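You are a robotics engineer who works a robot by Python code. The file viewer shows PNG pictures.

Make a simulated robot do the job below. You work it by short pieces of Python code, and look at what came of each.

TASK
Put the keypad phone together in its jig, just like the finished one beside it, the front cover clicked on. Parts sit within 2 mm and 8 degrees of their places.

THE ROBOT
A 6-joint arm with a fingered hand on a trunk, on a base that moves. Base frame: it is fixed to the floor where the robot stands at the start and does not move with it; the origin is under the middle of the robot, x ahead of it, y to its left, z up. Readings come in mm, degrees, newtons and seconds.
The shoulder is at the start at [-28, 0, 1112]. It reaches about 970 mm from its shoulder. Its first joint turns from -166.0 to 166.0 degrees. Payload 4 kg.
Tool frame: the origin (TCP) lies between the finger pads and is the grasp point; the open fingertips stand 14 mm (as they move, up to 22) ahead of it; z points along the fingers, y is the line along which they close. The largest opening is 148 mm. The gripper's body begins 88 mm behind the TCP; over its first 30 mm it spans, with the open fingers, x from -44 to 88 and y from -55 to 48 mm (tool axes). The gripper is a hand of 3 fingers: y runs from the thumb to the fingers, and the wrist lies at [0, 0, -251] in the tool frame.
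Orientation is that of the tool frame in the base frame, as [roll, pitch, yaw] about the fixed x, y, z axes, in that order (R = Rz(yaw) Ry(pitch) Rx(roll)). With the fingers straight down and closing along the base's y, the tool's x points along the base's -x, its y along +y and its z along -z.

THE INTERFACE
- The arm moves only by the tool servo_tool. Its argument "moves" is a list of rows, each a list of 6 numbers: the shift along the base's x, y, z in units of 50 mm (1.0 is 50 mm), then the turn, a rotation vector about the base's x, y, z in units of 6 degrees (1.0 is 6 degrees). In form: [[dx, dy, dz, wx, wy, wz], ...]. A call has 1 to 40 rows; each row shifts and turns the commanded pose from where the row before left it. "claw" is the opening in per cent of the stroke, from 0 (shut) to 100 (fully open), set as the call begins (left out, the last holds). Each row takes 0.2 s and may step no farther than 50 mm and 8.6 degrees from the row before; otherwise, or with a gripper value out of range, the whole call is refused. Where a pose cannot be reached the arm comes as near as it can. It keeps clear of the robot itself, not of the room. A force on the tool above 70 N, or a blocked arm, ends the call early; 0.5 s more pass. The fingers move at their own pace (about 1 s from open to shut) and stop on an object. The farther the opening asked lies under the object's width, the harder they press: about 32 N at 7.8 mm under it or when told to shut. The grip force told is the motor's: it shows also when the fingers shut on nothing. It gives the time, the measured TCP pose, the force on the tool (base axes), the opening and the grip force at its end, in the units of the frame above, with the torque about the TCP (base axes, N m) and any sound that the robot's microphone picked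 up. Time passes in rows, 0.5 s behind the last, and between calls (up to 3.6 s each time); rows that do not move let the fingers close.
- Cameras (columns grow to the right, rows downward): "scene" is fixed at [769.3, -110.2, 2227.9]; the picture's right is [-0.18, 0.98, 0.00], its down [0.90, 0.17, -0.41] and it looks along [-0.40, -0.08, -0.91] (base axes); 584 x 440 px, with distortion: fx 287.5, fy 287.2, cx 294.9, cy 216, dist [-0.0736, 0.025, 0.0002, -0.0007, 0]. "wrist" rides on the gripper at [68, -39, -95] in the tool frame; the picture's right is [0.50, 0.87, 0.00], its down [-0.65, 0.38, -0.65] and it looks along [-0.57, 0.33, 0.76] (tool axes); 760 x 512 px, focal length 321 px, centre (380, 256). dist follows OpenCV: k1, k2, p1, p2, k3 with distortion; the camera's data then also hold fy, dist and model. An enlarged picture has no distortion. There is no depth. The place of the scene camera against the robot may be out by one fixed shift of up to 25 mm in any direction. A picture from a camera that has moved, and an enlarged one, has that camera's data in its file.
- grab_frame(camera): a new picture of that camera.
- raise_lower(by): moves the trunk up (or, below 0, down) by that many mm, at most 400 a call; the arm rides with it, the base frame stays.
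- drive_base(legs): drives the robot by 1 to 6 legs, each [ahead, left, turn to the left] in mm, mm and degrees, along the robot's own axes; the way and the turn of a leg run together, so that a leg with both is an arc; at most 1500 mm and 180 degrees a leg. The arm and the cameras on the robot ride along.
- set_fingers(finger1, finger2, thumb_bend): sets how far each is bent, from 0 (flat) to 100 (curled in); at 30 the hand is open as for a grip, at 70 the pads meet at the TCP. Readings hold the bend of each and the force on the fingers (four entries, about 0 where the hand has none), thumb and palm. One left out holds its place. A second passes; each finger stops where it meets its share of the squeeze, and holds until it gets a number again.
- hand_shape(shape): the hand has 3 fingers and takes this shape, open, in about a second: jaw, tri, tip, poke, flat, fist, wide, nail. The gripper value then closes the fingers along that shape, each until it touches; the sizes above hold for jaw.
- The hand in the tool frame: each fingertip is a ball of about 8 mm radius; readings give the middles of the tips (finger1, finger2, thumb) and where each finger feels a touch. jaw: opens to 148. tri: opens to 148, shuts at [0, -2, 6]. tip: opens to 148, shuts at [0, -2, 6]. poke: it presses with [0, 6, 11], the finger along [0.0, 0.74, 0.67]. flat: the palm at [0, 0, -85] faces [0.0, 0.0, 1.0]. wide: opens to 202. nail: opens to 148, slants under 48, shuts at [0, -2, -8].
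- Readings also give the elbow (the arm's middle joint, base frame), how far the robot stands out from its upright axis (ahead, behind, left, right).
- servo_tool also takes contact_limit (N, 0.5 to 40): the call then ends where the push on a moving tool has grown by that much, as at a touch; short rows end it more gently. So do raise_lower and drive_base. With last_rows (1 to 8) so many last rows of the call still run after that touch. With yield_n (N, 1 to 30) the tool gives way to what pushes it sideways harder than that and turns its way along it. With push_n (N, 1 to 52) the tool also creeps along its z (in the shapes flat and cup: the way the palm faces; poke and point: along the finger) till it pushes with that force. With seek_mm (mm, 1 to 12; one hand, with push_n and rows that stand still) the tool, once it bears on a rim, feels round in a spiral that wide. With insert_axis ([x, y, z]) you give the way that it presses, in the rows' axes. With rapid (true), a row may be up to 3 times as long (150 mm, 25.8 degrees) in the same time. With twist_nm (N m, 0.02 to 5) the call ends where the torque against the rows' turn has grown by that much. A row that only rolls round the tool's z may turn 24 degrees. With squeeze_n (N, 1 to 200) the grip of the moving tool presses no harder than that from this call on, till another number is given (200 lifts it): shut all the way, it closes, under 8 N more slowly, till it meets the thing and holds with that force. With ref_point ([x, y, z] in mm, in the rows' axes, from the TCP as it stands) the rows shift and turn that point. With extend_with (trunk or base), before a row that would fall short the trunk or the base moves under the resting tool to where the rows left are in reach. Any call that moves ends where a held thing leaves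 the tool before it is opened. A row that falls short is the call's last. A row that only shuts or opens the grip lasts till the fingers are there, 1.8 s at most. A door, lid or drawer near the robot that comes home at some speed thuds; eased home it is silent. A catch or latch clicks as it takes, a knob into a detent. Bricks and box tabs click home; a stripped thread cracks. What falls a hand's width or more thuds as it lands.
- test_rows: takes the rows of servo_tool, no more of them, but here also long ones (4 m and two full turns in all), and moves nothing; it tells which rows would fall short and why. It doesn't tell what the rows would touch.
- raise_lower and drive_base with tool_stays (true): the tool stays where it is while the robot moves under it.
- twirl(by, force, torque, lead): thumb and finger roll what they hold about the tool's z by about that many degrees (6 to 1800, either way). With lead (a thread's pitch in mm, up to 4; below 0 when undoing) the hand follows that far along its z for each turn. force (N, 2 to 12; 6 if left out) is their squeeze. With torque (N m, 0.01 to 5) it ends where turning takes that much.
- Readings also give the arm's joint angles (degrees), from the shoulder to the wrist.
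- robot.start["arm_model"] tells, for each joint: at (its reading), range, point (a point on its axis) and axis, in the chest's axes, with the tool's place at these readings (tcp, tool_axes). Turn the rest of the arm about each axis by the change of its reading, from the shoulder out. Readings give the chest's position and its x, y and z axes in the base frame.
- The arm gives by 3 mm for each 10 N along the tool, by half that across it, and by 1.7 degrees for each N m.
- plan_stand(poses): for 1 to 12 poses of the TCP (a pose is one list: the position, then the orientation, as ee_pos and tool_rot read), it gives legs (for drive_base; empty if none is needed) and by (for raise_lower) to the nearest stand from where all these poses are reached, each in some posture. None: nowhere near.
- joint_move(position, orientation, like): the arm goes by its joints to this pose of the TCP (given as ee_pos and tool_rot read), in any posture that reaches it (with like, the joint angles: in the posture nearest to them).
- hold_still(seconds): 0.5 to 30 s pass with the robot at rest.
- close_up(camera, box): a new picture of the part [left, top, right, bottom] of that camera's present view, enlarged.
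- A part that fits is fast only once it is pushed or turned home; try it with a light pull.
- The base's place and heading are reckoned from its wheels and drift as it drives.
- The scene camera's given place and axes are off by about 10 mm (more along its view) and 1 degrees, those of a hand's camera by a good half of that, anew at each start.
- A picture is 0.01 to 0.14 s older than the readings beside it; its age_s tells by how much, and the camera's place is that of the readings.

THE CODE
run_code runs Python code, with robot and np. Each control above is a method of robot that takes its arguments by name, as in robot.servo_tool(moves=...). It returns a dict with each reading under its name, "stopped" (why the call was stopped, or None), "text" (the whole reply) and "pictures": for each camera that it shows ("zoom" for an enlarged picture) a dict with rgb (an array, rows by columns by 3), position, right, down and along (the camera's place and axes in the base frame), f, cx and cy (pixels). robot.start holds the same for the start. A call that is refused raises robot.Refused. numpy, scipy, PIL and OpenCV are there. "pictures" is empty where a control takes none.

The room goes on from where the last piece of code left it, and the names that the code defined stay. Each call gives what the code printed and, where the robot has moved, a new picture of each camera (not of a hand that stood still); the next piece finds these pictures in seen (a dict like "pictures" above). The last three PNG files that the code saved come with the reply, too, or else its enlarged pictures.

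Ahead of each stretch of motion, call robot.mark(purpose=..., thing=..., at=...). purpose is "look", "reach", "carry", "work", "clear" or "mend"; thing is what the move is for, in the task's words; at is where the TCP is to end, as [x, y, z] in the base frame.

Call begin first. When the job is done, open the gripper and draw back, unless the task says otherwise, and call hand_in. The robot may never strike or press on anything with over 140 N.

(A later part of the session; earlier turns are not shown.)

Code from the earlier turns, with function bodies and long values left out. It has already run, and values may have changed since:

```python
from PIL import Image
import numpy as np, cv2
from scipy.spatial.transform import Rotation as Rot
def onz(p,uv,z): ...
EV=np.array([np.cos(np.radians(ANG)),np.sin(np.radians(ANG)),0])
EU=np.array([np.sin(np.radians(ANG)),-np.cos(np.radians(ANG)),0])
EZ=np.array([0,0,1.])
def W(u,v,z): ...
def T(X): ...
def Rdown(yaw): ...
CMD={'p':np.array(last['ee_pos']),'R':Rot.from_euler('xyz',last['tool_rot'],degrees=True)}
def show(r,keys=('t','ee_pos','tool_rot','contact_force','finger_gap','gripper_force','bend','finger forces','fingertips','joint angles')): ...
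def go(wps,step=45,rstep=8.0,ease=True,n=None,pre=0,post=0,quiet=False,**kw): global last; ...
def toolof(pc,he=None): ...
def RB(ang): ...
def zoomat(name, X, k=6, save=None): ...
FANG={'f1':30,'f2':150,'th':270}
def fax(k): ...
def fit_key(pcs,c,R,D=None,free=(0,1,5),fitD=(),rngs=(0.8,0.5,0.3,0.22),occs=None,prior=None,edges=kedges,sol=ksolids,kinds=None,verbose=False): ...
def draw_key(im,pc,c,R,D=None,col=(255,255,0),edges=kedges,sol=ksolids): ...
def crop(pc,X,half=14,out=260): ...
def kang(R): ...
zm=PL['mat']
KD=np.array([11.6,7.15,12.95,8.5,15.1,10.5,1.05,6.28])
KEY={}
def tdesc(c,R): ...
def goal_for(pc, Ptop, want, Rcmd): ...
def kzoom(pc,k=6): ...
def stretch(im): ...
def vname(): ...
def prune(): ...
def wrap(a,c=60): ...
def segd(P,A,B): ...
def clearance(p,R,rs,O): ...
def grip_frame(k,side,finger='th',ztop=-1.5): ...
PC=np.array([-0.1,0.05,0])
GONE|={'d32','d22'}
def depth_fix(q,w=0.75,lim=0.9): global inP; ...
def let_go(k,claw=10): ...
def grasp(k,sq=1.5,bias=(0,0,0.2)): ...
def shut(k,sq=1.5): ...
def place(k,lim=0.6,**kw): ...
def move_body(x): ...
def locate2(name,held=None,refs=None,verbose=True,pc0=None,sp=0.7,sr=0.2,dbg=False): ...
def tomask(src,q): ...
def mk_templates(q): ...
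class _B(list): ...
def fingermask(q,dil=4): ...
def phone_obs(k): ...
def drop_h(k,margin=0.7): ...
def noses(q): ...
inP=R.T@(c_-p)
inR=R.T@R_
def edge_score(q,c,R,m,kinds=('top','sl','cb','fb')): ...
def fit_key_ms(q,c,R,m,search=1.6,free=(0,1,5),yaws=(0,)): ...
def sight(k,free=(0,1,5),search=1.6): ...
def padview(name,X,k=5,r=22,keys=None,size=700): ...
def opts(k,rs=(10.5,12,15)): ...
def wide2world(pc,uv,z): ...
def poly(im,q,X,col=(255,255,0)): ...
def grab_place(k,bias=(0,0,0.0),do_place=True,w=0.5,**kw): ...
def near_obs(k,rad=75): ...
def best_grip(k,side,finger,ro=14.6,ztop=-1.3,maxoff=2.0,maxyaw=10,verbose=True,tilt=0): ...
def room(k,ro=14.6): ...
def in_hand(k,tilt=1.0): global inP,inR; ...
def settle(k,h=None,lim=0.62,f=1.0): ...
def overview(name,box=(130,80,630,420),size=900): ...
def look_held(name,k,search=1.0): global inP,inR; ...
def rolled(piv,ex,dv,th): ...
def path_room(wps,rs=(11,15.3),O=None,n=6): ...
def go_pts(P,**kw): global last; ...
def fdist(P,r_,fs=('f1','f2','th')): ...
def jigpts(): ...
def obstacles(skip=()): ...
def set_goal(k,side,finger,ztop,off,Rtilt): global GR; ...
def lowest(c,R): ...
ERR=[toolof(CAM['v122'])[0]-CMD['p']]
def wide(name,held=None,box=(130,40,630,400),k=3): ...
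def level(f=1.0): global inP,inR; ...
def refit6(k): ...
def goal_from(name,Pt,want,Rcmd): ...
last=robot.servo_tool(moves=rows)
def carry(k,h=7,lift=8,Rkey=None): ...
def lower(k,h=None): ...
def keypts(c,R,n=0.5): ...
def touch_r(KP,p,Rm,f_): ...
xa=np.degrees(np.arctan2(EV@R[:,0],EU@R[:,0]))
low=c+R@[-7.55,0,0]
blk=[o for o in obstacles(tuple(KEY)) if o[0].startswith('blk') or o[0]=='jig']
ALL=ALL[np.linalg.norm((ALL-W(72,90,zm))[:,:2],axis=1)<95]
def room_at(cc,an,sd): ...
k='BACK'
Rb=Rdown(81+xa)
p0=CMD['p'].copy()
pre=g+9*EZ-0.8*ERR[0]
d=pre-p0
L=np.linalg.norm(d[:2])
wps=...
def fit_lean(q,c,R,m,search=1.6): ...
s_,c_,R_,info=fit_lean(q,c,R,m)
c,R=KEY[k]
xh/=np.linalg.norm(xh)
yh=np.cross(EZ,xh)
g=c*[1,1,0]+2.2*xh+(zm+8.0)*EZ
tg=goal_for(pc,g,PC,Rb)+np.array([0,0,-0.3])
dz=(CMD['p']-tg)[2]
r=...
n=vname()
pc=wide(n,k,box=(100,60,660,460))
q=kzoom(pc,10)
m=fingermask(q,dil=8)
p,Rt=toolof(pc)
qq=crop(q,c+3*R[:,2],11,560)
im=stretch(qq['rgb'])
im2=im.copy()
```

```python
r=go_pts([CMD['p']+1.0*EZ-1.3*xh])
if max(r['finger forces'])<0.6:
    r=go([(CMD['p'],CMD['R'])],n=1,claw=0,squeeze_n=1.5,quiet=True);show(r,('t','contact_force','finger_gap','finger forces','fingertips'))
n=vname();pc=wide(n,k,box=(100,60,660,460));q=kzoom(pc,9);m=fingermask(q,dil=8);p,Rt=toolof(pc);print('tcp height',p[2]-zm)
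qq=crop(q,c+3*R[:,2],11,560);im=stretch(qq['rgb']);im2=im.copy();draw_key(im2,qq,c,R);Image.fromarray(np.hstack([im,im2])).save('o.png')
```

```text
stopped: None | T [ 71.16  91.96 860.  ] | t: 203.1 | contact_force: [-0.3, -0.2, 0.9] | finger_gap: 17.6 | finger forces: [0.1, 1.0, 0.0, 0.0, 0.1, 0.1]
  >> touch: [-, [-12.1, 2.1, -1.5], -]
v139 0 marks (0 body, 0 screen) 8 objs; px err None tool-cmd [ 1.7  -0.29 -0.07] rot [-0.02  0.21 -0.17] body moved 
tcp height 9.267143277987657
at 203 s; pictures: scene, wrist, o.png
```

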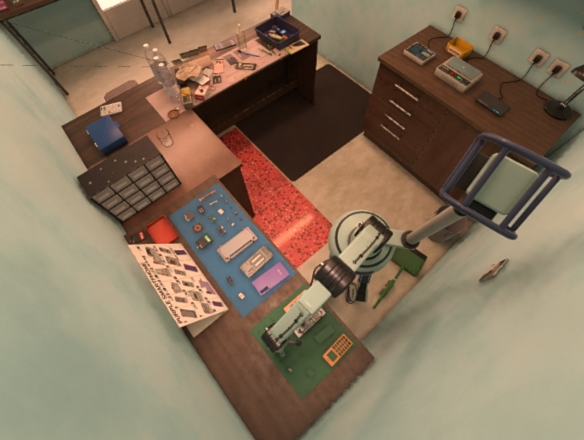

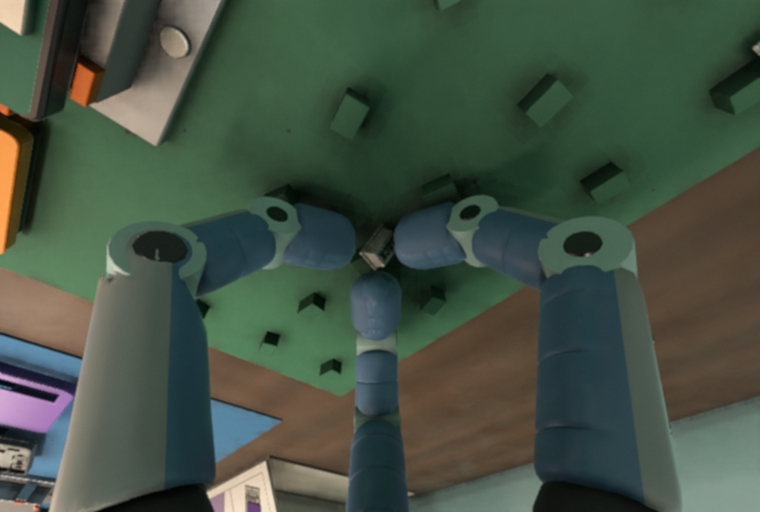

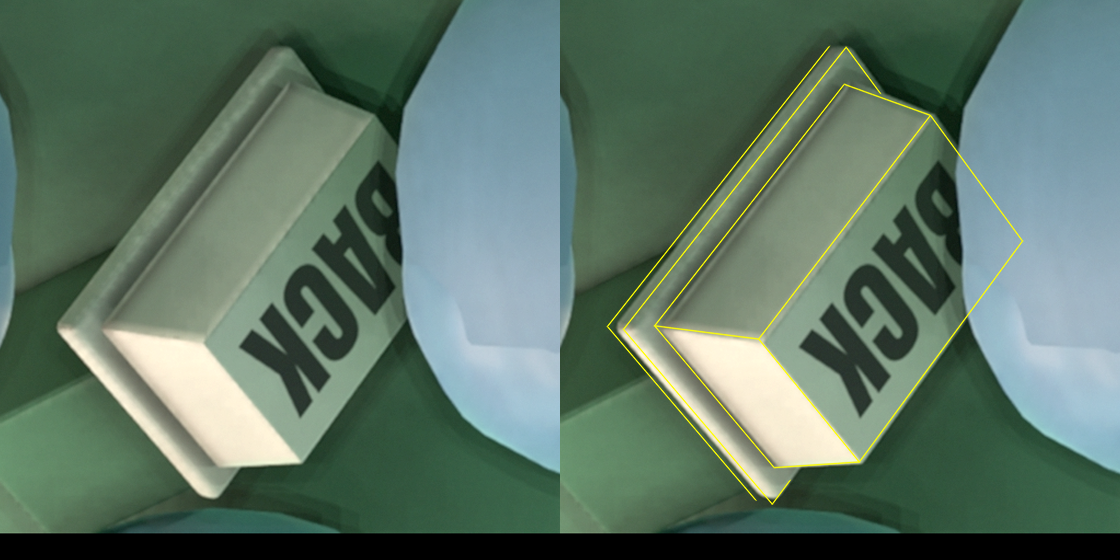

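```python
r=go_pts([CMD['p']+1.0*EZ+0.5*xh])
if max(r['finger forces'])<0.6:
    r=go([(CMD['p'],CMD['R'])],n=1,claw=0,squeeze_n=1.5,quiet=True);show(r,('t','contact_force','finger_gap','finger forces','fingertips'))
n=vname();pc=wide(n,k,box=(100,60,660,460));q=kzoom(pc,9);m=fingermask(q,dil=8);p,Rt=toolof(pc);print('tcp height',p[2]-zm,T(p))
qq=crop(q,c+3*R[:,2],11,560);im=stretch(qq['rgb']);im2=im.copy();draw_key(im2,qq,c,R);Image.fromarray(np.hstack([im,im2])).save('o.png')
```

```text
stopped: None | T [ 71.7   91.77 860.  ] | t: 203.8 | contact_force: [0.8, -0.2, -0.1] | finger_gap: 18.0 | finger forces: [0.0, 0.1, 0.1, 0.0, 0.1, 0.1]
stopped: None | T [ 71.59  92.06 860.4 ] | t: 204.9 | contact_force: [-0.1, -0.6, 0.9] | finger_gap: 7.1 | finger forces: [2.2, 2.0, 0.0, 0.0, 1.1, 0.0] | fingertips: [[9.9, 4.9, -7.5], [-9.9, 5.6, -7.7], [-0.1, -12.1, -8.1]]
  >> touch: [[5.2, 3.3, -0.2], [-5.1, 2.7, -1.9], [-1.4, -7.6, -0.8]]
v140 0 marks (0 body, 0 screen) 7 objs; px err None tool-cmd [ 1.29 -0.21  0.15] rot [0.05 0.36 0.01] body moved 
tcp height 10.488916052081777 [ 72.48  92.86 861.14]
at 205 s; pictures: scene, wrist, o.png
```

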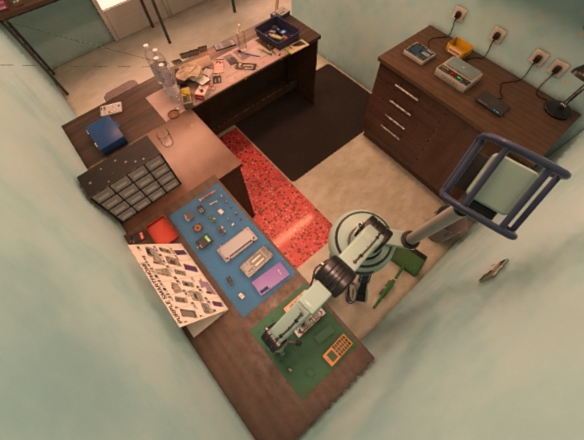

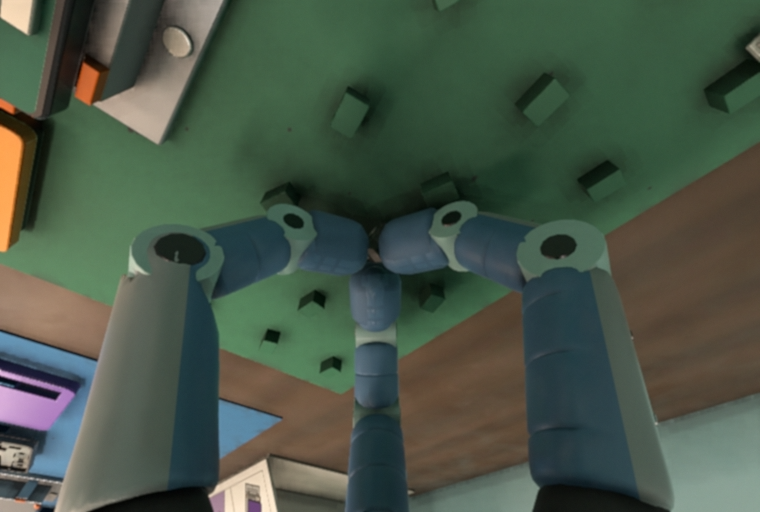

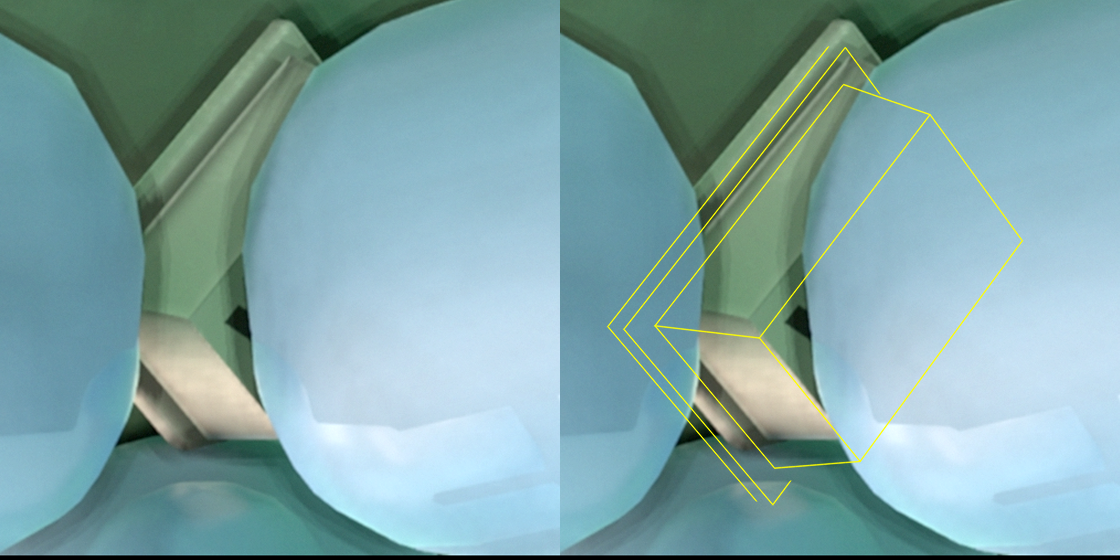

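```python
def go_poses(PR,**kw):
    global last
    pp,RR=CMD['p'],CMD['R'];rows=[]
    for P_,R__ in PR:
        rows.append([float(x) for x in np.r_[(P_-pp)/50,np.degrees((R__*RR.inv()).as_rotvec())/6]]);pp,RR=P_,R__
    r=robot.servo_tool(moves=rows,**kw);last=r
    if r['stopped']: CMD['p'],CMD['R']=np.array(r['ee_pos'],float),Rot.from_euler('xyz',r['tool_rot'],degrees=True)
    else: CMD['p'],CMD['R']=np.array(pp,float),RR
    show(r,('t','contact_force','finger_gap','finger forces'));return r
p0=CMD['p'].copy();pv=p0+4.5*xh;PR=[]
for dx,dy,dz,an in ((-0.6,-0.7,0.8,0),(-0.8,-4,0.9,0),(-0.6,-8,0.9,4),(-0.2,-12,0.9,11),(0.2,-15,0.8,18),(0.4,-16.5,0.3,24)):
    Rz_=Rot.from_euler('z',an,degrees=True);PR.append((pv+dx*xh+dy*yh+dz*EZ+Rz_.apply(p0-pv),Rz_*Rb))
robot.mark(purpose='work',thing='key BACK',at=list(PR[-1][0]))
r=go_poses(PR)
n=vname();pc=wide(n,k,box=(100,60,660,460));q=kzoom(pc,7);p,Rt=toolof(pc);print('tcp',T(p))
Image.fromarray(stretch(q['rgb'])).save('o.png')
```

```text
stopped: None | T [ 67.81  74.95 862.  ] | t: 206.6 | contact_force: [0.4, -0.5, 0.8] | finger_gap: 6.7 | finger forces: [2.3, 1.5, 0.1, 0.0, 1.1, 0.0]
  >> touch: [[5.2, 0.1, -1.8], [-6.4, 1.2, -0.5], [0.4, -6.3, -0.7]]
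v141 0 marks (0 body, 0 screen) 8 objs; px err None tool-cmd [1.61 0.24 0.26] rot [-0.2   0.22 -0.18] body moved 
tcp [ 68.11  75.57 861.54]
at 207 s; pictures: scene, wrist, o.png
```

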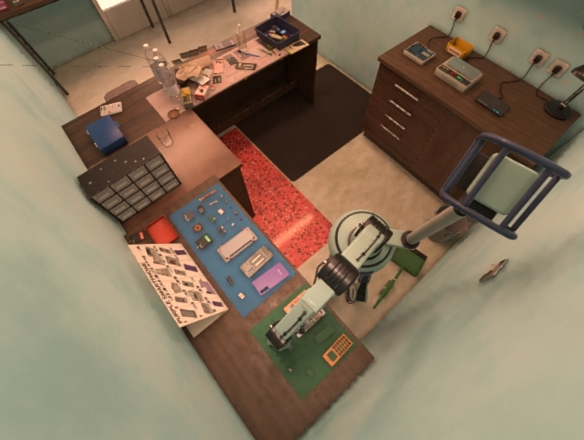

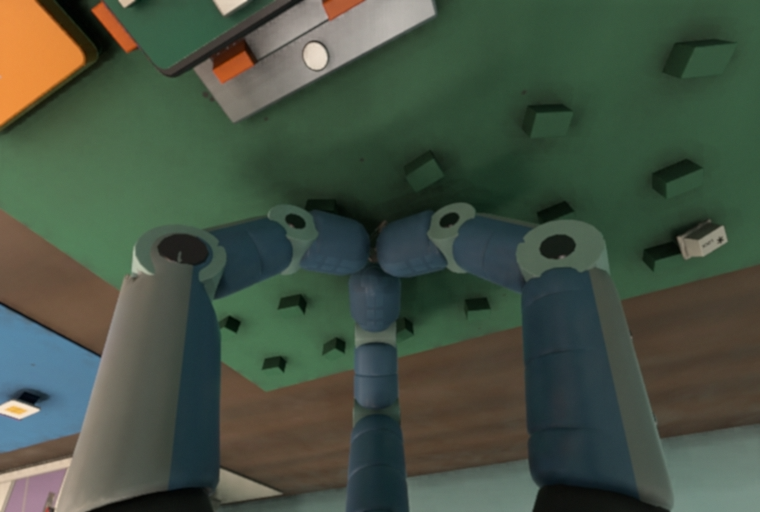

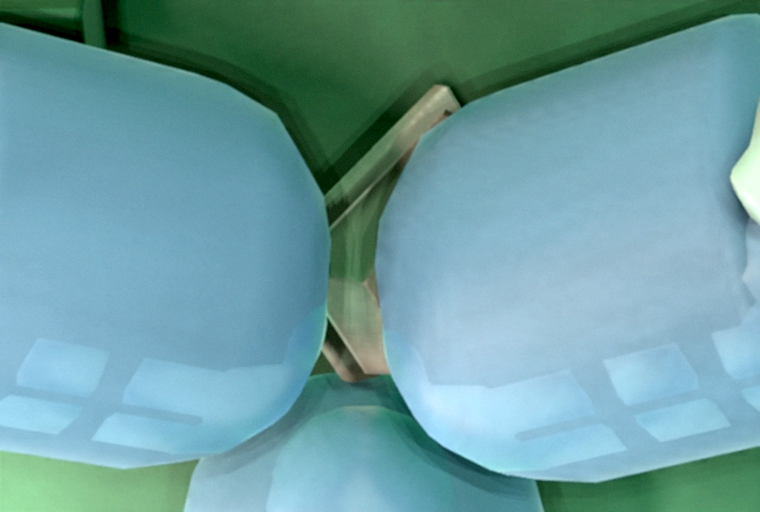

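```python
p0=CMD['p'].copy();R0_=CMD['R'];y0=87.5;tg=p0+2.2*EZ+1.0*EU+0.5*EV
PR=[(p0,R0_)]+[(p0+min(1,i/2)*(tg-p0),Rdown(y0-60*a_)) for i,a_ in enumerate([0.03,0.15,0.29,0.43,0.57,0.71,0.85,0.95,1.0],1)]
robot.mark(purpose='reach',thing='key BACK',at=list(tg-8*EZ))
r=go_poses(PR,claw=10)
n=vname();pc=wide(n,k,box=(100,60,660,460));q=zoomat(n,W(69,76,zm+3),k=7)
Image.fromarray(stretch(q['rgb'])).save('o.png')
```

```text
stopped: None | T [ 67.58  76.18 863.8 ] | t: 209.4 | contact_force: [0.6, -0.2, -0.6] | finger_gap: 14.7 | finger forces: [0.0, 0.0, 0.1, 0.0, 0.0, 0.1]
v142 0 marks (0 body, 0 screen) 6 objs; px err None tool-cmd [0.96 0.11 0.68] rot [-0.06  0.19  0.13] body moved
at 209 s; pictures: scene, wrist, o.png
```

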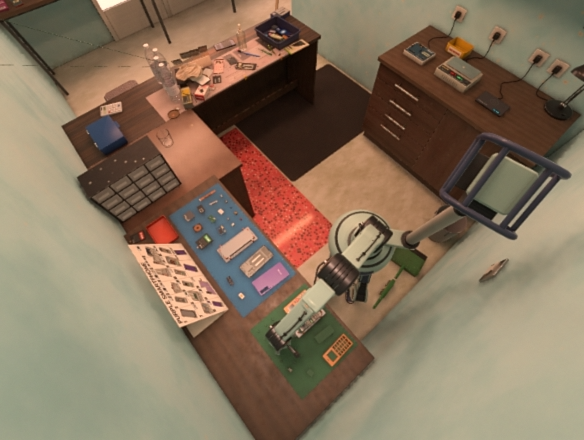

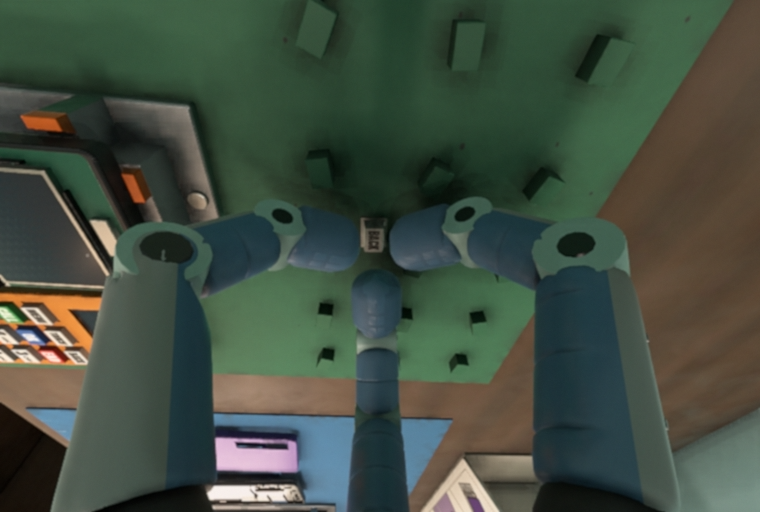

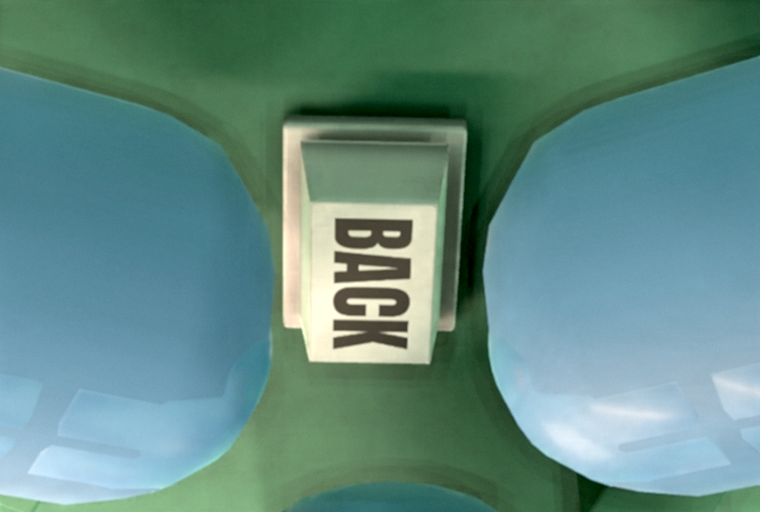

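```python
A=onz(q,(311,202),zm+KD[7]);B=onz(q,(437,205),zm+KD[7]);C=onz(q,(310,362),zm+KD[7]);ex=(C-A)/np.linalg.norm(C-A)
KEY[k]=((A+B)/2+ex*KD[0]/2-KD[7]*EZ,np.c_[ex,np.cross(EZ,ex),EZ]);set_goal(k,0,'f2',-1.6,(0,0,0),Rot.identity())
im=sight(k,search=0.8);print(T(KEY[k][0]),wrap(kang(KEY[k][1])+39.5))
gg=best_grip(k,0,'f2',maxyaw=2.5,maxoff=1.0,ro=15,ztop=-1.7);pc_=GR['pc'];set_goal(k,**gg);GR['pc']=pc_;room(k,15)
Image.fromarray(im).save('o.png')
```

```text
v143 0 marks (0 body, 0 screen) 6 objs; px err None tool-cmd [0.67 0.11 0.9 ] rot [-0.06  0.12  0.11] body moved 
edge score 407 runner-up 283
key moved in map [-0.13  0.02  0.  ] 0.03 inl 0.76 top in tool [-0.52 -0.27  7.45]
[ 68.54  75.5  850.65] 4.4954821690595
BACK 0 f2 yaw 25 turn [ 0.   0.  -2.1] off [ 0.5 -0.5  0. ] room (2.0, 'blk6') to key 3.4
room (2.0, 'blk6')
at 209 s; pictures: o.png
```

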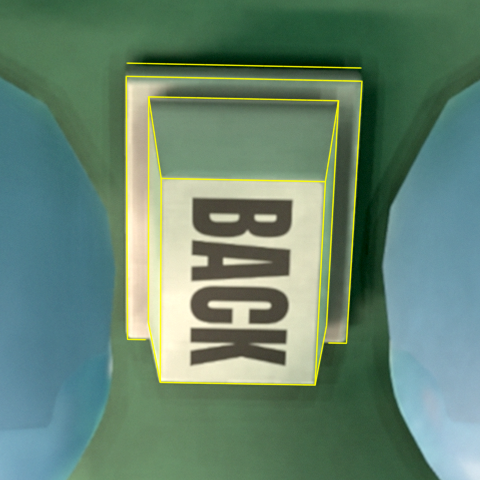

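```python
GR['g0']=0.1
im=grasp(k,bias=(0,0,0.1))
if im is not None:
    sk=np.degrees(np.arctan2(inR[1,0],inR[0,0]))-150;top=inP+KD[7]*inR[:,2];print('skew',sk);Image.fromarray(im).save('o.png')
    if abs(sk)<4.5 and -2.4<top[2]<-0.6: depth_fix(GR['qz'],w=0.3);level();place(k)
    else: print('NOT CARRIED')
```

```text
stopped: None | T [ 69.62  74.49 855.2 ] | t: 210.1 | contact_force: [-0.2, 0.5, 0.2] | finger forces: [0.0, 0.0, 0.0, 0.0, 0.1, 0.0]
stopped: None | T [ 70.45  75.83 855.3 ] | t: 210.9 | contact_force: [-0.5, -0.8, 1.1] | finger_gap: 6.3 | finger forces: [1.7, 2.5, 0.0, 0.0, 1.6, 0.0] | fingertips: [[10.0, 6.1, -8.2], [-10.4, 4.4, -7.8], [0.1, -11.5, -7.8]]
  >> touch: [[8.2, -0.6, -0.1], [-6.4, 1.7, -2.2], [3.3, -7.1, -0.2]]
v144 0 marks (0 body, 0 screen) 9 objs; px err None tool-cmd [ 1.55 -0.07  0.94] rot [-0.15  0.36  0.2 ] body moved 
1.22 ncc 0.95 label shift [-0.15 -0.01] -1.4; edg inl 0.98; change [-0.32 -0.06  0.  ] [-0.5   1.23 -1.81] moved [-0.4 -1.   0. ] -1.8
top in tool [ 0.24  0.26 -1.55] noses (307.0, 416.0) gap-S 0.13
skew -0.15211883139349425
gap says dz -0.08 top in tool now [ 0.26  0.25 -1.58]
stopped: None | T [ 75.75 -57.3  888.9 ] | t: 212.8 | contact_force: [0.1, 0.6, -0.8] | finger_gap: 6.5 | finger forces: [1.4, 1.3, 0.0, 0.1, 1.2, 0.0] | joint angles: [33.1, 21.6, 0.0, 121.8, 9.0, 29.7, 28.1]
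  >> touch: [[7.1, -0.3, 0.4], [-5.0, 3.4, 0.2], [2.7, -5.6, -0.4]]
v145 15 marks (7 body, 2 screen) 2 objs; px err 0.12 tool-cmd [ 2.07  0.02 -0.5 ] rot [ 0.03  0.27 -0.09] body moved [ 0.15 -0.08 -0.04]
1.21 ncc 0.94 label shift [0.03 0.02] 0.4; edges  inl 0.99; change [0.07 0.04 0.  ] [ 0.2  -0.29  0.09] noses (308.0, 413.0)
key in cell [ 0.14 -0.1   6.4 ] yaw -0.95 tilt [ 5.27 -0.45] top in tool [ 0.36 -0.05 -1.56] gap-S -0.38
release height 3.6
stopped: None | T [ 75.55 -58.63 886.8 ] | t: 213.4 | contact_force: [-0.5, -0.9, 0.5] | finger forces: [1.4, 1.3, 0.0, 0.1, 1.2, 0.1]
  >> touch: [[7.1, 0.3, -0.5], [-4.7, 3.3, -0.4], [3.1, -6.0, -0.1]]
v146 12 marks (5 body, 3 screen) 2 objs; px err 0.12 tool-cmd [1.62 0.01 0.01] rot [ 0.   -0.02  0.27] body moved [ 0.01 -0.01 -0.  ]
1.14 ncc 0.95 label shift [-0.01 -0.  ] 12.5; edg inl 0.96; change [-0.04 -0.02  0.  ] [-0.09  0.19 10.48] noses (308.0, 413.0)
key in cell [0.09 0.   3.94] yaw -1.96 tilt [ 5.45 -0.36] top in tool [ 0.37 -0.06 -1.56] gap-S -0.39
stopped: None | T [ 74.64 -58.48 899.3 ] | t: 215.0 | ee_pos: [646.4, -100.4, 899.3] | contact_force: [-0.2, -0.3, 0.5] | finger_gap: 13.7 | fingertips: [[13.8, 6.9, -8.2], [-14.7, 7.0, -7.1], [0.6, -15.0, -7.4]]
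v147 15 marks (9 body, 3 screen) 1 objs; px err 0.19 tool-cmd [ 1.5  -0.1  -0.14] rot [0.04 0.01 0.27] body moved [-0.02  0.05 -0.01]
SEAT BACK if flat: offset [0.18 0.41] yaw 0.2 ncc 0.995 | free tilt [ 0.23 -0.07] ncc 0.996
at 215 s; pictures: scene, wrist, o.png
```

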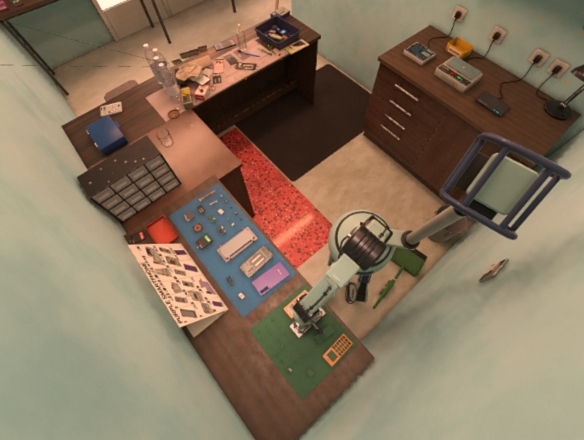

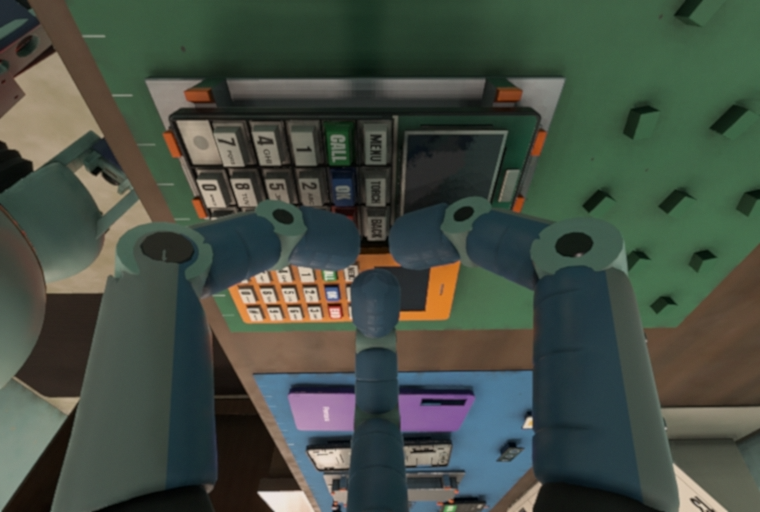

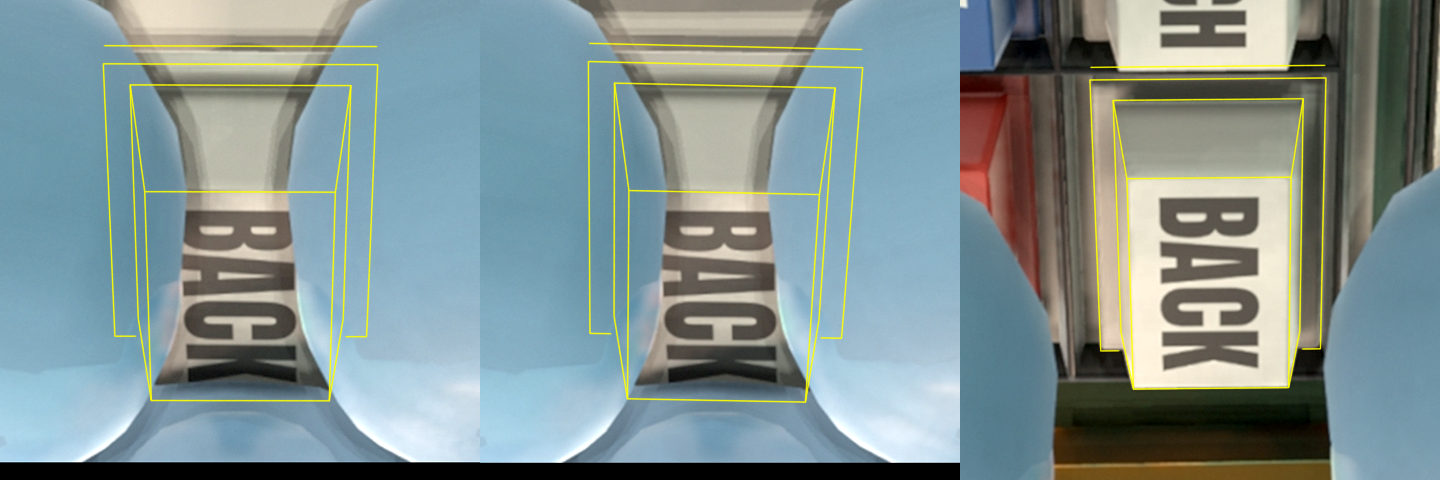

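```python
k='*';c,R=KEY[k];print(tdesc(c,R));KP=keypts(c,R);O=near_obs(k)
def fdist2(P,r_,fs=('f1','f2','th')):
    d=fdist(P,r_,fs)
    for kk in fs:
        er,et=fax(kk);z=np.array([0,0,1.])
        for rr,zz in ((r_-4.6,0.3),(r_-5.2,-1.2),(r_-2.5,0.2)): d=np.minimum(d,segd(P,er*rr+4.2*et+zz*z,er*rr-4.2*et+zz*z)-1.0)
    return d
def touch_r(KP,p,Rm,f_):
    Q=(KP-p)@Rm
    for r_ in np.arange(19,6,-0.1):
        d=fdist2(Q,r_,(f_,))
        if d.min()<0.1: return round(r_,1),Q[d.argmin()].round(1)
    return 0,np.zeros(3)
ALL=np.vstack([P for n_,P in O]);ax=np.cross(EZ,R[:,2]);ax/=np.linalg.norm(ax)
for tl in (0,14):
  for yw in (-9.5,0):
    Rs=Rot.from_rotvec(np.radians(tl)*ax)*Rdown(yw);Rm=Rs.as_matrix()
    for h in (6.5,7.5,8.5):
        p=(c+4*R[:,2])*[1,1,0]+(zm+h)*EZ
        for it in range(5):
            t=[touch_r(KP,p,Rm,f_) for f_ in ('f1','f2','th')];rs=np.array([x[0] for x in t]);sh=sum((r_-rs.mean())*fax(f_)[0] for r_,f_ in zip(rs,('f1','f2','th')))*0.6;sh=Rm@sh;p=p+sh*[1,1,0]
        Q=(ALL-p)@Rm;print(tl,yw,h,T(p)[:2].round(1),rs,[x[1][2] for x in t],'room',[round(fdist2(Q,r_).min(),1) for r_ in (rs.min()-0.7,14.5,16.7)],'mat',round(min((p+Rm@(fax(f_)[0]*a_+[0,0,b_]))[2]-zm-9.3 for f_ in FANG for a_,b_ in ((19,-8),(38,-14))),1))
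```

```text
[-50.77 126.36 855.66] normal [-0.35 -0.42  0.84] tilt 33.0 xaxis [ 0.93 -0.04  0.36]
0 -9.5 6.5 [-50.8 123.8] [13.4 13.5 13.4] [-1.1, -0.0, -0.5] room [-0.6, 0.0, 0.3] mat 5.2
0 -9.5 7.5 [-50.8 123.9] [13.3 13.3 13.3] [-1.2, 1.0, 0.8] room [0.2, 0.4, 0.5] mat 6.2
0 -9.5 8.5 [-51.1 124.4] [12.4 12.5 12.5] [-0.5, 1.2, 1.0] room [0.5, 0.6, 0.6] mat 7.2
0 0 6.5 [-50.6 124. ] [13.4 13.4 13.5] [0.9, 0.9, -0.4] room [1.0, 1.7, 2.1] mat 5.2
0 0 7.5 [-50.6 123.9] [13.2 13.2 13.1] [0.8, 1.0, 0.8] room [1.3, 1.7, 2.1] mat 6.2
0 0 8.5 [-50.7 124.2] [12.3 12.3 12.3] [0.7, 1.0, 1.1] room [1.3, 1.9, 2.3] mat 7.2
14 -9.5 6.5 [-50.9 123.7] [13.5 13.5 13.5] [-1.3, 0.6, -1.1] room [0.5, 0.6, 0.9] mat 0.7
14 -9.5 7.5 [-51.9 123.6] [12.8 12.8 12.8] [0.9, -1.1, -0.7] room [1.7, 2.0, 2.3] mat 1.7
14 -9.5 8.5 [-51.9 123.6] [12.5 12.5 12.5] [0.8, -0.8, 0.3] room [2.2, 2.7, 3.1] mat 2.7
14 0 6.5 [-50.8 123.8] [13.4 13.4 13.4] [0.7, 0.5, -1.1] room [1.7, 2.1, 2.6] mat 0.5
14 0 7.5 [-51.6 123.4] [12.7 12.7 12.7] [0.9, 1.3, -0.7] room [2.5, 3.2, 3.7] mat 1.5
14 0 8.5 [-51.8 123. ] [12.1 12.1 12.1] [1.2, -0.8, 0.4] room [3.0, 3.8, 4.3] mat 2.5
at 215 s; pictures: none, as the robot has not moved
```

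```python
Rs=Rot.from_rotvec(np.radians(14)*ax)*Rdown(-3);g=W(-51.7,123.4,zm+7.8)
p0=CMD['p'].copy();pre=g+10*EZ-0.8*ERR[0];d=pre-p0;L=np.linalg.norm(d[:2]);dR=(Rs*CMD['R'].inv()).as_rotvec();sl=lambda a:Rot.from_rotvec(a*dR)*CMD['R']
wps=[(np.r_[(p0+0.35*d)[:2],900],sl(0.2)),(np.r_[(p0+(1-26/L)*d)[:2],890],sl(0.85)),(np.r_[(p0+(1-6/L)*d)[:2],877],Rs),(pre,Rs)];print(path_room(wps))
robot.mark(purpose='reach',thing='key *',at=list(g))
r=go(wps,step=32,claw=12,quiet=True);show(r,('t','tool_rot','contact_force','finger forces','finger_gap'))
GONE.add('k*');n=vname();prune();pc=wide(n,k,box=(100,60,660,460));q=zoomat(n,c+3*R[:,2],k=8);m=fingermask(q,dil=8)
s_,c_,R_,info=fit_lean(q,c,R,m);print(s_,'moved',T(c_)-T(c),tdesc(c_,R_))
qq=crop(q,c_+3*R_[:,2],13,480);im=stretch(qq['rgb']);draw_key(im,qq,c_,R_)
Image.fromarray(np.hstack([im,overview(n)])).save('o.png')
```

```text
[(13.0, 'keys'), (25.4, 'jig'), (13.8, '*'), (7.3, '*')]
stopped: None | T [-53.18 124.25 867.3 ] | t: 217.2 | tool_rot: [166.6, -3.6, -2.7] | contact_force: [0.6, 0.5, 0.0] | finger forces: [0.1, 0.1, 0.0, 0.1, 0.1, 0.0] | finger_gap: 17.3
v148 0 marks (0 body, 0 screen) 11 objs; px err None tool-cmd [ 1.13  0.46 -0.06] rot [ 0.18 -0.03  0.02] body moved 
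417.44349738480355 moved [0.34 0.23 0.  ] [-50.43 126.6  855.66] normal [-0.34 -0.43  0.84] tilt 33.0 xaxis [ 0.93 -0.03  0.36]
at 217 s; pictures: scene, wrist, o.png
```

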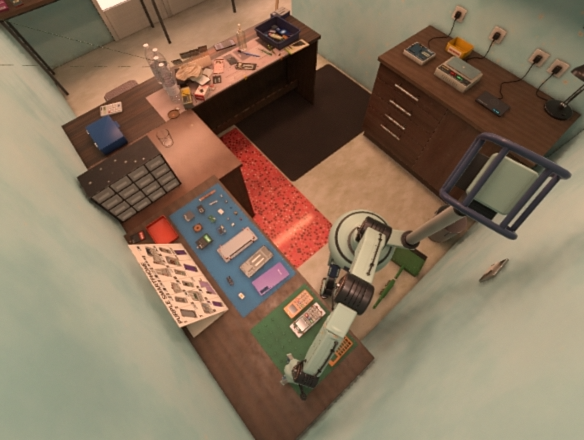

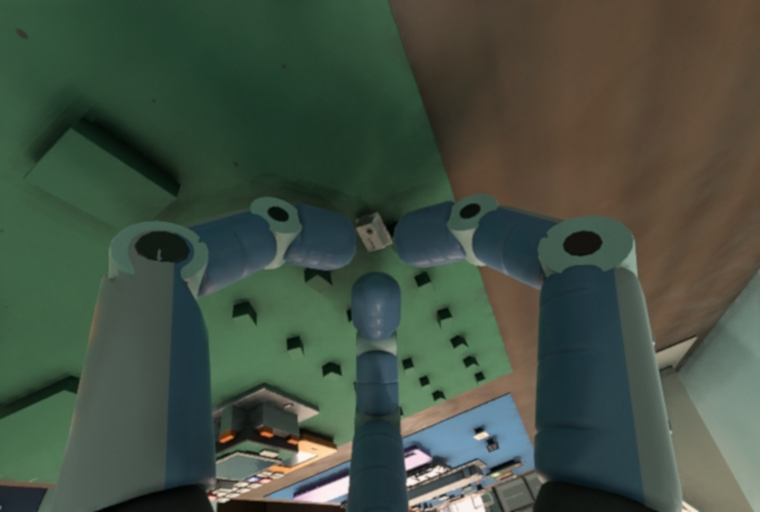

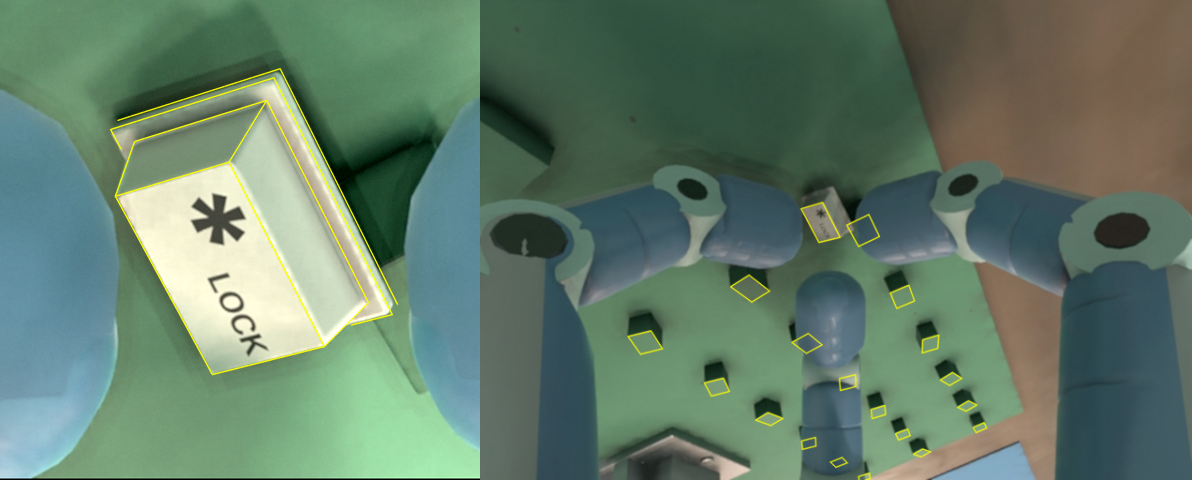

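```python
g=g+(c_-c);KEY[k]=(c_,R_);c,R=KEY[k];tg=goal_for(pc,g,PC,Rs);dz=(CMD['p']-tg)[2]
r=go_pts([tg+0.5*dz*EZ,tg+0.1*dz*EZ,tg])
if max(r['finger forces'])<0.6:
    r=go([(CMD['p'],CMD['R'])],n=1,claw=0,squeeze_n=1.5,quiet=True);show(r,('t','contact_force','finger_gap','finger forces','fingertips'))
n=vname();pc=wide(n,k,box=(100,60,660,460));q=kzoom(pc,9);m=fingermask(q,dil=8);p,Rt=toolof(pc);print('tcp height',p[2]-zm,T(p))
qq=crop(q,c+3*R[:,2],11,560);im=stretch(qq['rgb']);im2=im.copy();draw_key(im2,qq,c,R);Image.fromarray(np.hstack([im,im2])).save('o.png')
```

```text
stopped: None | T [-52.47 121.98 859.1 ] | t: 218.0 | contact_force: [-0.8, 0.2, 0.6] | finger_gap: 17.3 | finger forces: [0.0, 0.0, 0.1, 0.1, 0.1, 0.0]
stopped: None | T [-52.49 121.84 859.5 ] | t: 219.1 | contact_force: [-0.8, 0.0, 0.5] | finger_gap: 6.2 | finger forces: [1.7, 1.5, 0.0, 0.0, 1.3, 0.0] | fingertips: [[9.2, 5.1, -8.0], [-11.2, 5.7, -8.1], [-0.3, -11.0, -7.8]]
  >> touch: [[5.4, -0.8, -0.2], [-6.5, 3.2, -0.4], [1.0, -6.4, 0.3]]
v149 0 marks (0 body, 0 screen) 10 objs; px err None tool-cmd [ 1.25 -0.09  0.65] rot [0.16 0.03 0.  ] body moved 
tcp height 8.498950161587913 [-51.33 123.13 859.15]
at 219 s; pictures: scene, wrist, o.png
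```

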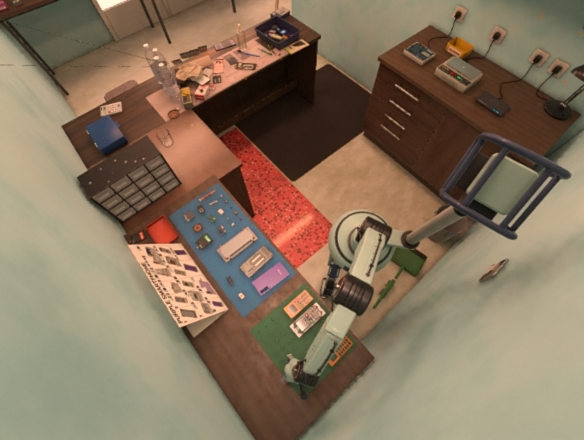

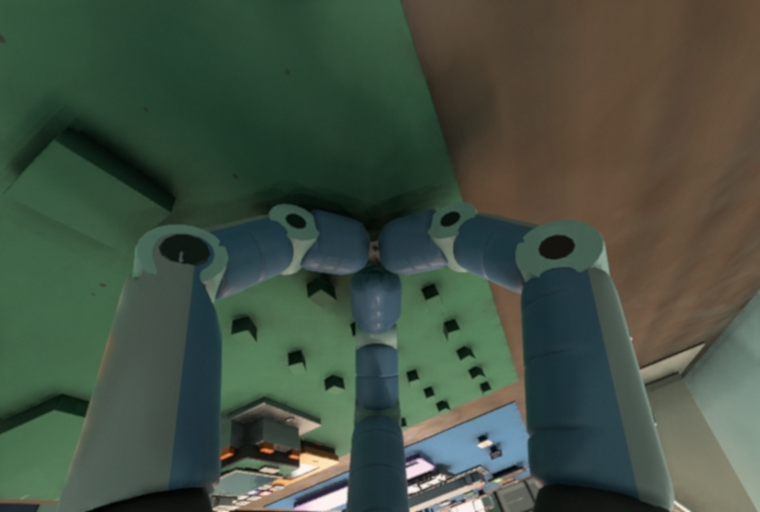

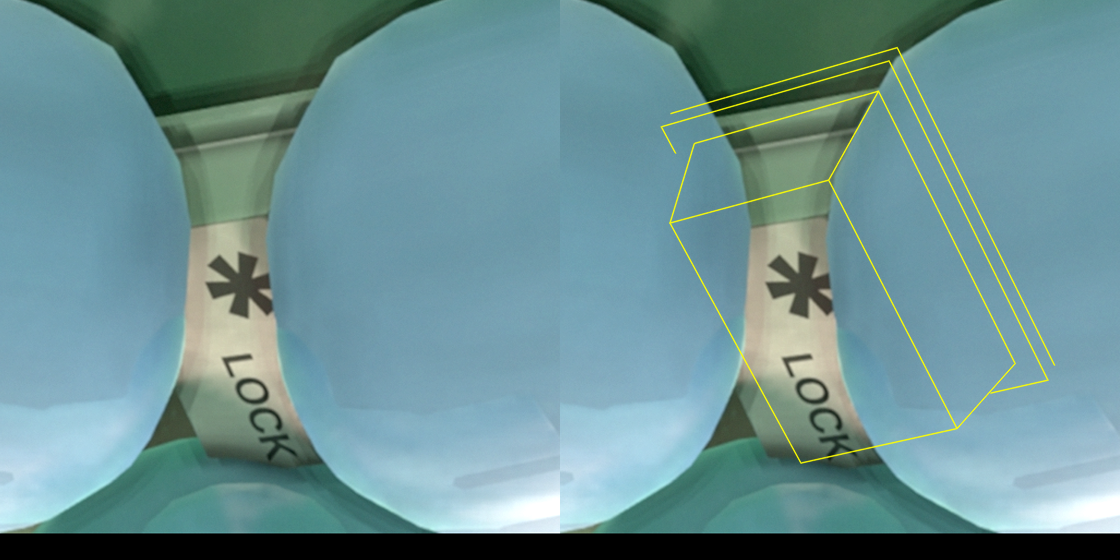

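```python
p0=CMD['p'].copy();p,Rt=toolof(pc);pv=p0+(c+R@[-7.55,-5.25,0]-p);PR=[]
for du,dv_,dz,tl in ((-0.6,-0.8,1.4,0),(-1.2,-4,1.8,0),(-1.5,-8,1.8,2),(-1.5,-11,1.4,7),(-1.5,-12,0.7,12),(-1.5,-12,0.3,14)):
    Rt_=Rot.from_rotvec(-np.radians(tl)*ax);PR.append((pv+du*EU+dv_*EV+dz*EZ+Rt_.apply(p0-pv),Rt_*Rs))
print(T(PR[-1][0]),[clearance(P_+(p-p0),R__.as_matrix(),(11.5,),O) for P_,R__ in PR])
robot.mark(purpose='work',thing='key *',at=list(PR[-1][0]))
r=go_poses(PR)
n=vname();pc=wide(n,k,box=(100,60,660,460));q=kzoom(pc,8);p,Rt=toolof(pc);print('tcp',T(p))
Image.fromarray(stretch(q['rgb'])).save('o.png')
```

```text
[-52.88 112.69 857.51] [(6.0, 'blk0'), (6.6, 'blk0'), (6.3, 'blk4'), (4.3, 'blk4'), (3.0, 'blk0'), (2.0, 'blk0')]
stopped: None | T [-52.66 110.42 858.2 ] | t: 220.7 | contact_force: [-0.6, 0.0, -0.6] | finger_gap: 6.8 | finger forces: [0.8, 0.9, 0.1, 0.0, 1.0, 0.1]
  >> touch: [[3.9, 3.7, 0.3], [-4.8, 4.6, -0.9], [1.1, -6.1, -0.1]]
v150 0 marks (0 body, 0 screen) 10 objs; px err None tool-cmd [ 0.3  -0.42  1.11] rot [ 0.17 -0.07  0.1 ] body moved 
tcp [-52.58 112.26 858.63]
at 221 s; pictures: scene, wrist, o.png
```

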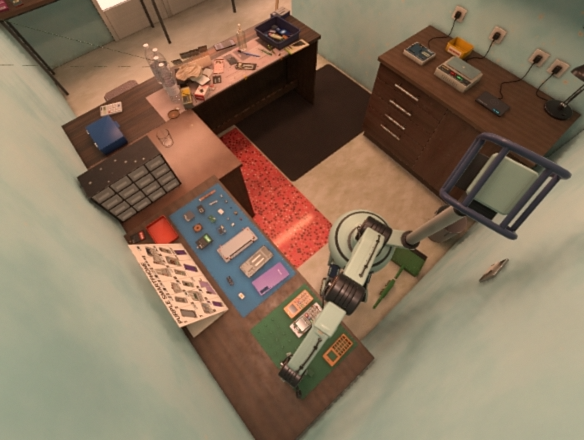

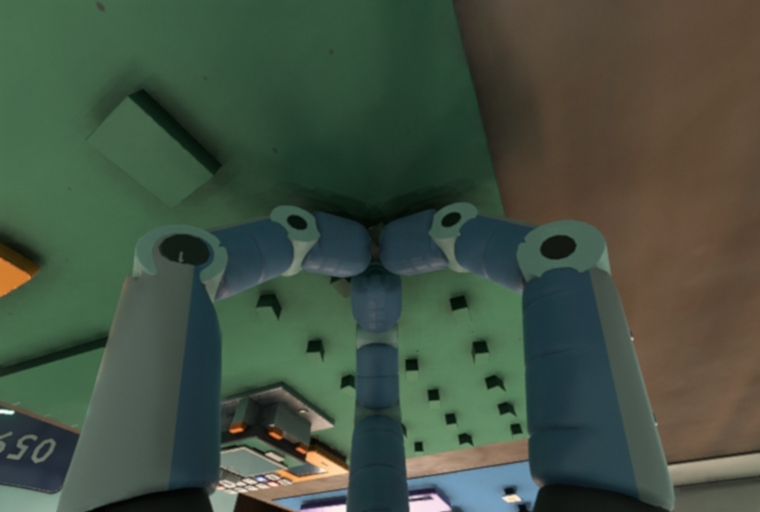

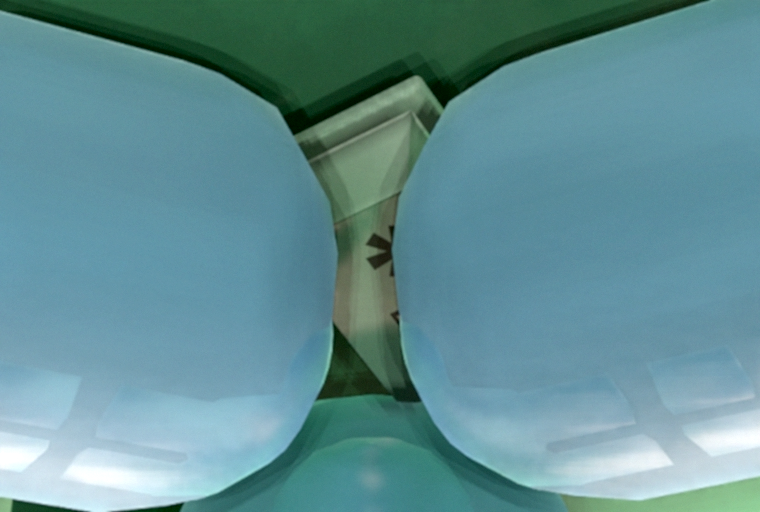

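```python
p0=CMD['p'].copy();R0_=CMD['R'];tg=p0+4.5*EZ+2.0*EV
PR=[(p0,R0_)]+[(p0+b_*(tg-p0),Rdown(-3+29*a_)) for a_,b_ in ((0.05,0.6),(0.3,1),(0.58,1),(0.85,1),(1,1))]
robot.mark(purpose='reach',thing='key *',at=list(tg-7*EZ))
r=go_poses(PR,claw=10)
n=vname();pc=wide(n,k,box=(100,60,660,460));q=zoomat(n,W(-52,114,zm+3),k=7)
Image.fromarray(stretch(q['rgb'])).save('o.png')
```

```text
stopped: None | T [-52.37 114.94 862.4 ] | t: 222.8 | contact_force: [0.2, 0.1, 0.7] | finger_gap: 13.6 | finger forces: [0.0, 0.1, 0.0, 0.0, 0.0, 0.0]
v151 2 marks (0 body, 0 screen) 11 objs; px err 0.85 tool-cmd [1.72 0.77 0.71] rot [0.25 0.34 0.21] body moved
at 223 s; pictures: scene, wrist, o.png
```

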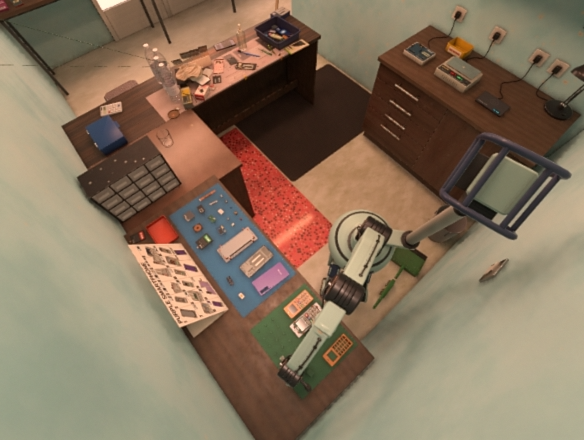

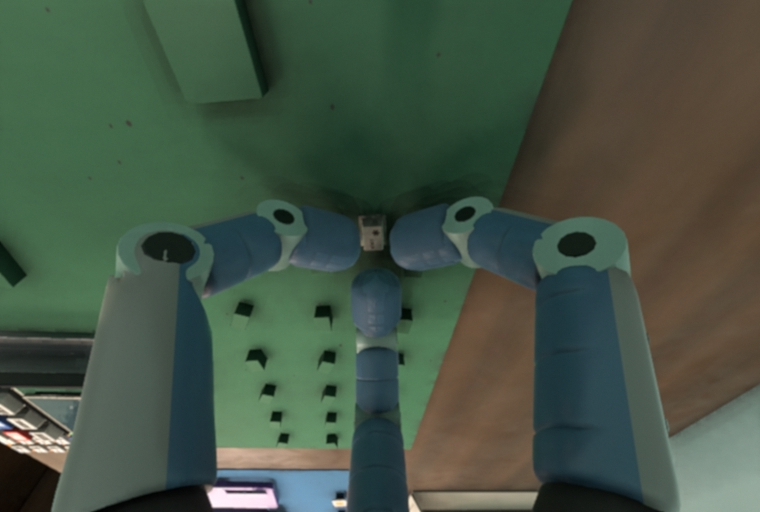

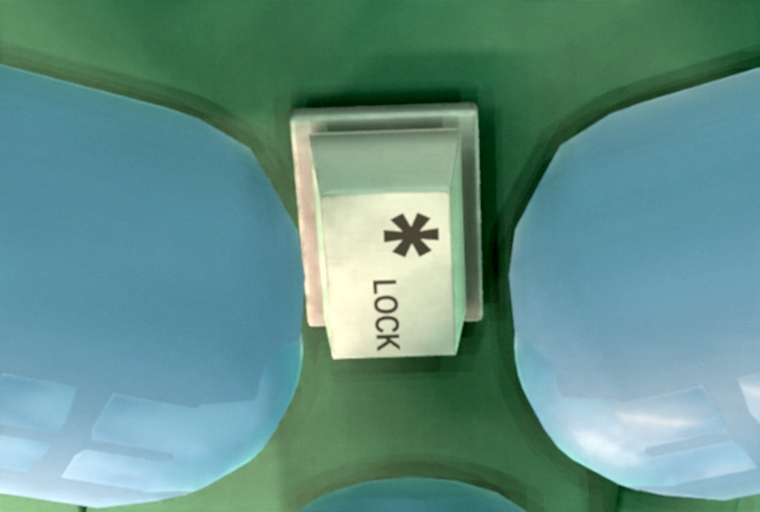

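```python
A=onz(q,(322,195),zm+KD[7]);B=onz(q,(449,192),zm+KD[7]);C=onz(q,(333,358),zm+KD[7]);ex=(C-A)/np.linalg.norm(C-A)
KEY[k]=((A+B)/2+ex*KD[0]/2-KD[7]*EZ,np.c_[ex,np.cross(EZ,ex),EZ]);set_goal(k,0,'f2',-1.6,(0,0,0),Rot.identity())
im=sight(k,search=0.8);print(T(KEY[k][0]),wrap(kang(KEY[k][1])+39.5))
gg=best_grip(k,0,'f2',maxyaw=2.5,maxoff=1.0,ro=15,ztop=-1.7);pc_=GR['pc'];set_goal(k,**gg);GR['pc']=pc_;room(k,15)
Image.fromarray(im).save('o.png')
```

```text
v152 2 marks (0 body, 0 screen) 11 objs; px err 0.83 tool-cmd [1.74 0.78 0.72] rot [0.27 0.33 0.2 ] body moved 
edge score 424 runner-up 239
key moved in map [0.03 0.02 0.  ] 0.74 inl 0.88 top in tool [ 1.19 -1.66  5.81]
[-52.95 114.49 850.65] 6.9844336844033705
* 0 f2 yaw 27 turn [0. 0. 0.] off [0. 0. 0.] room (4.2, 'blk0') to key 3.3
room (4.2, 'blk0')
at 223 s; pictures: o.png
```

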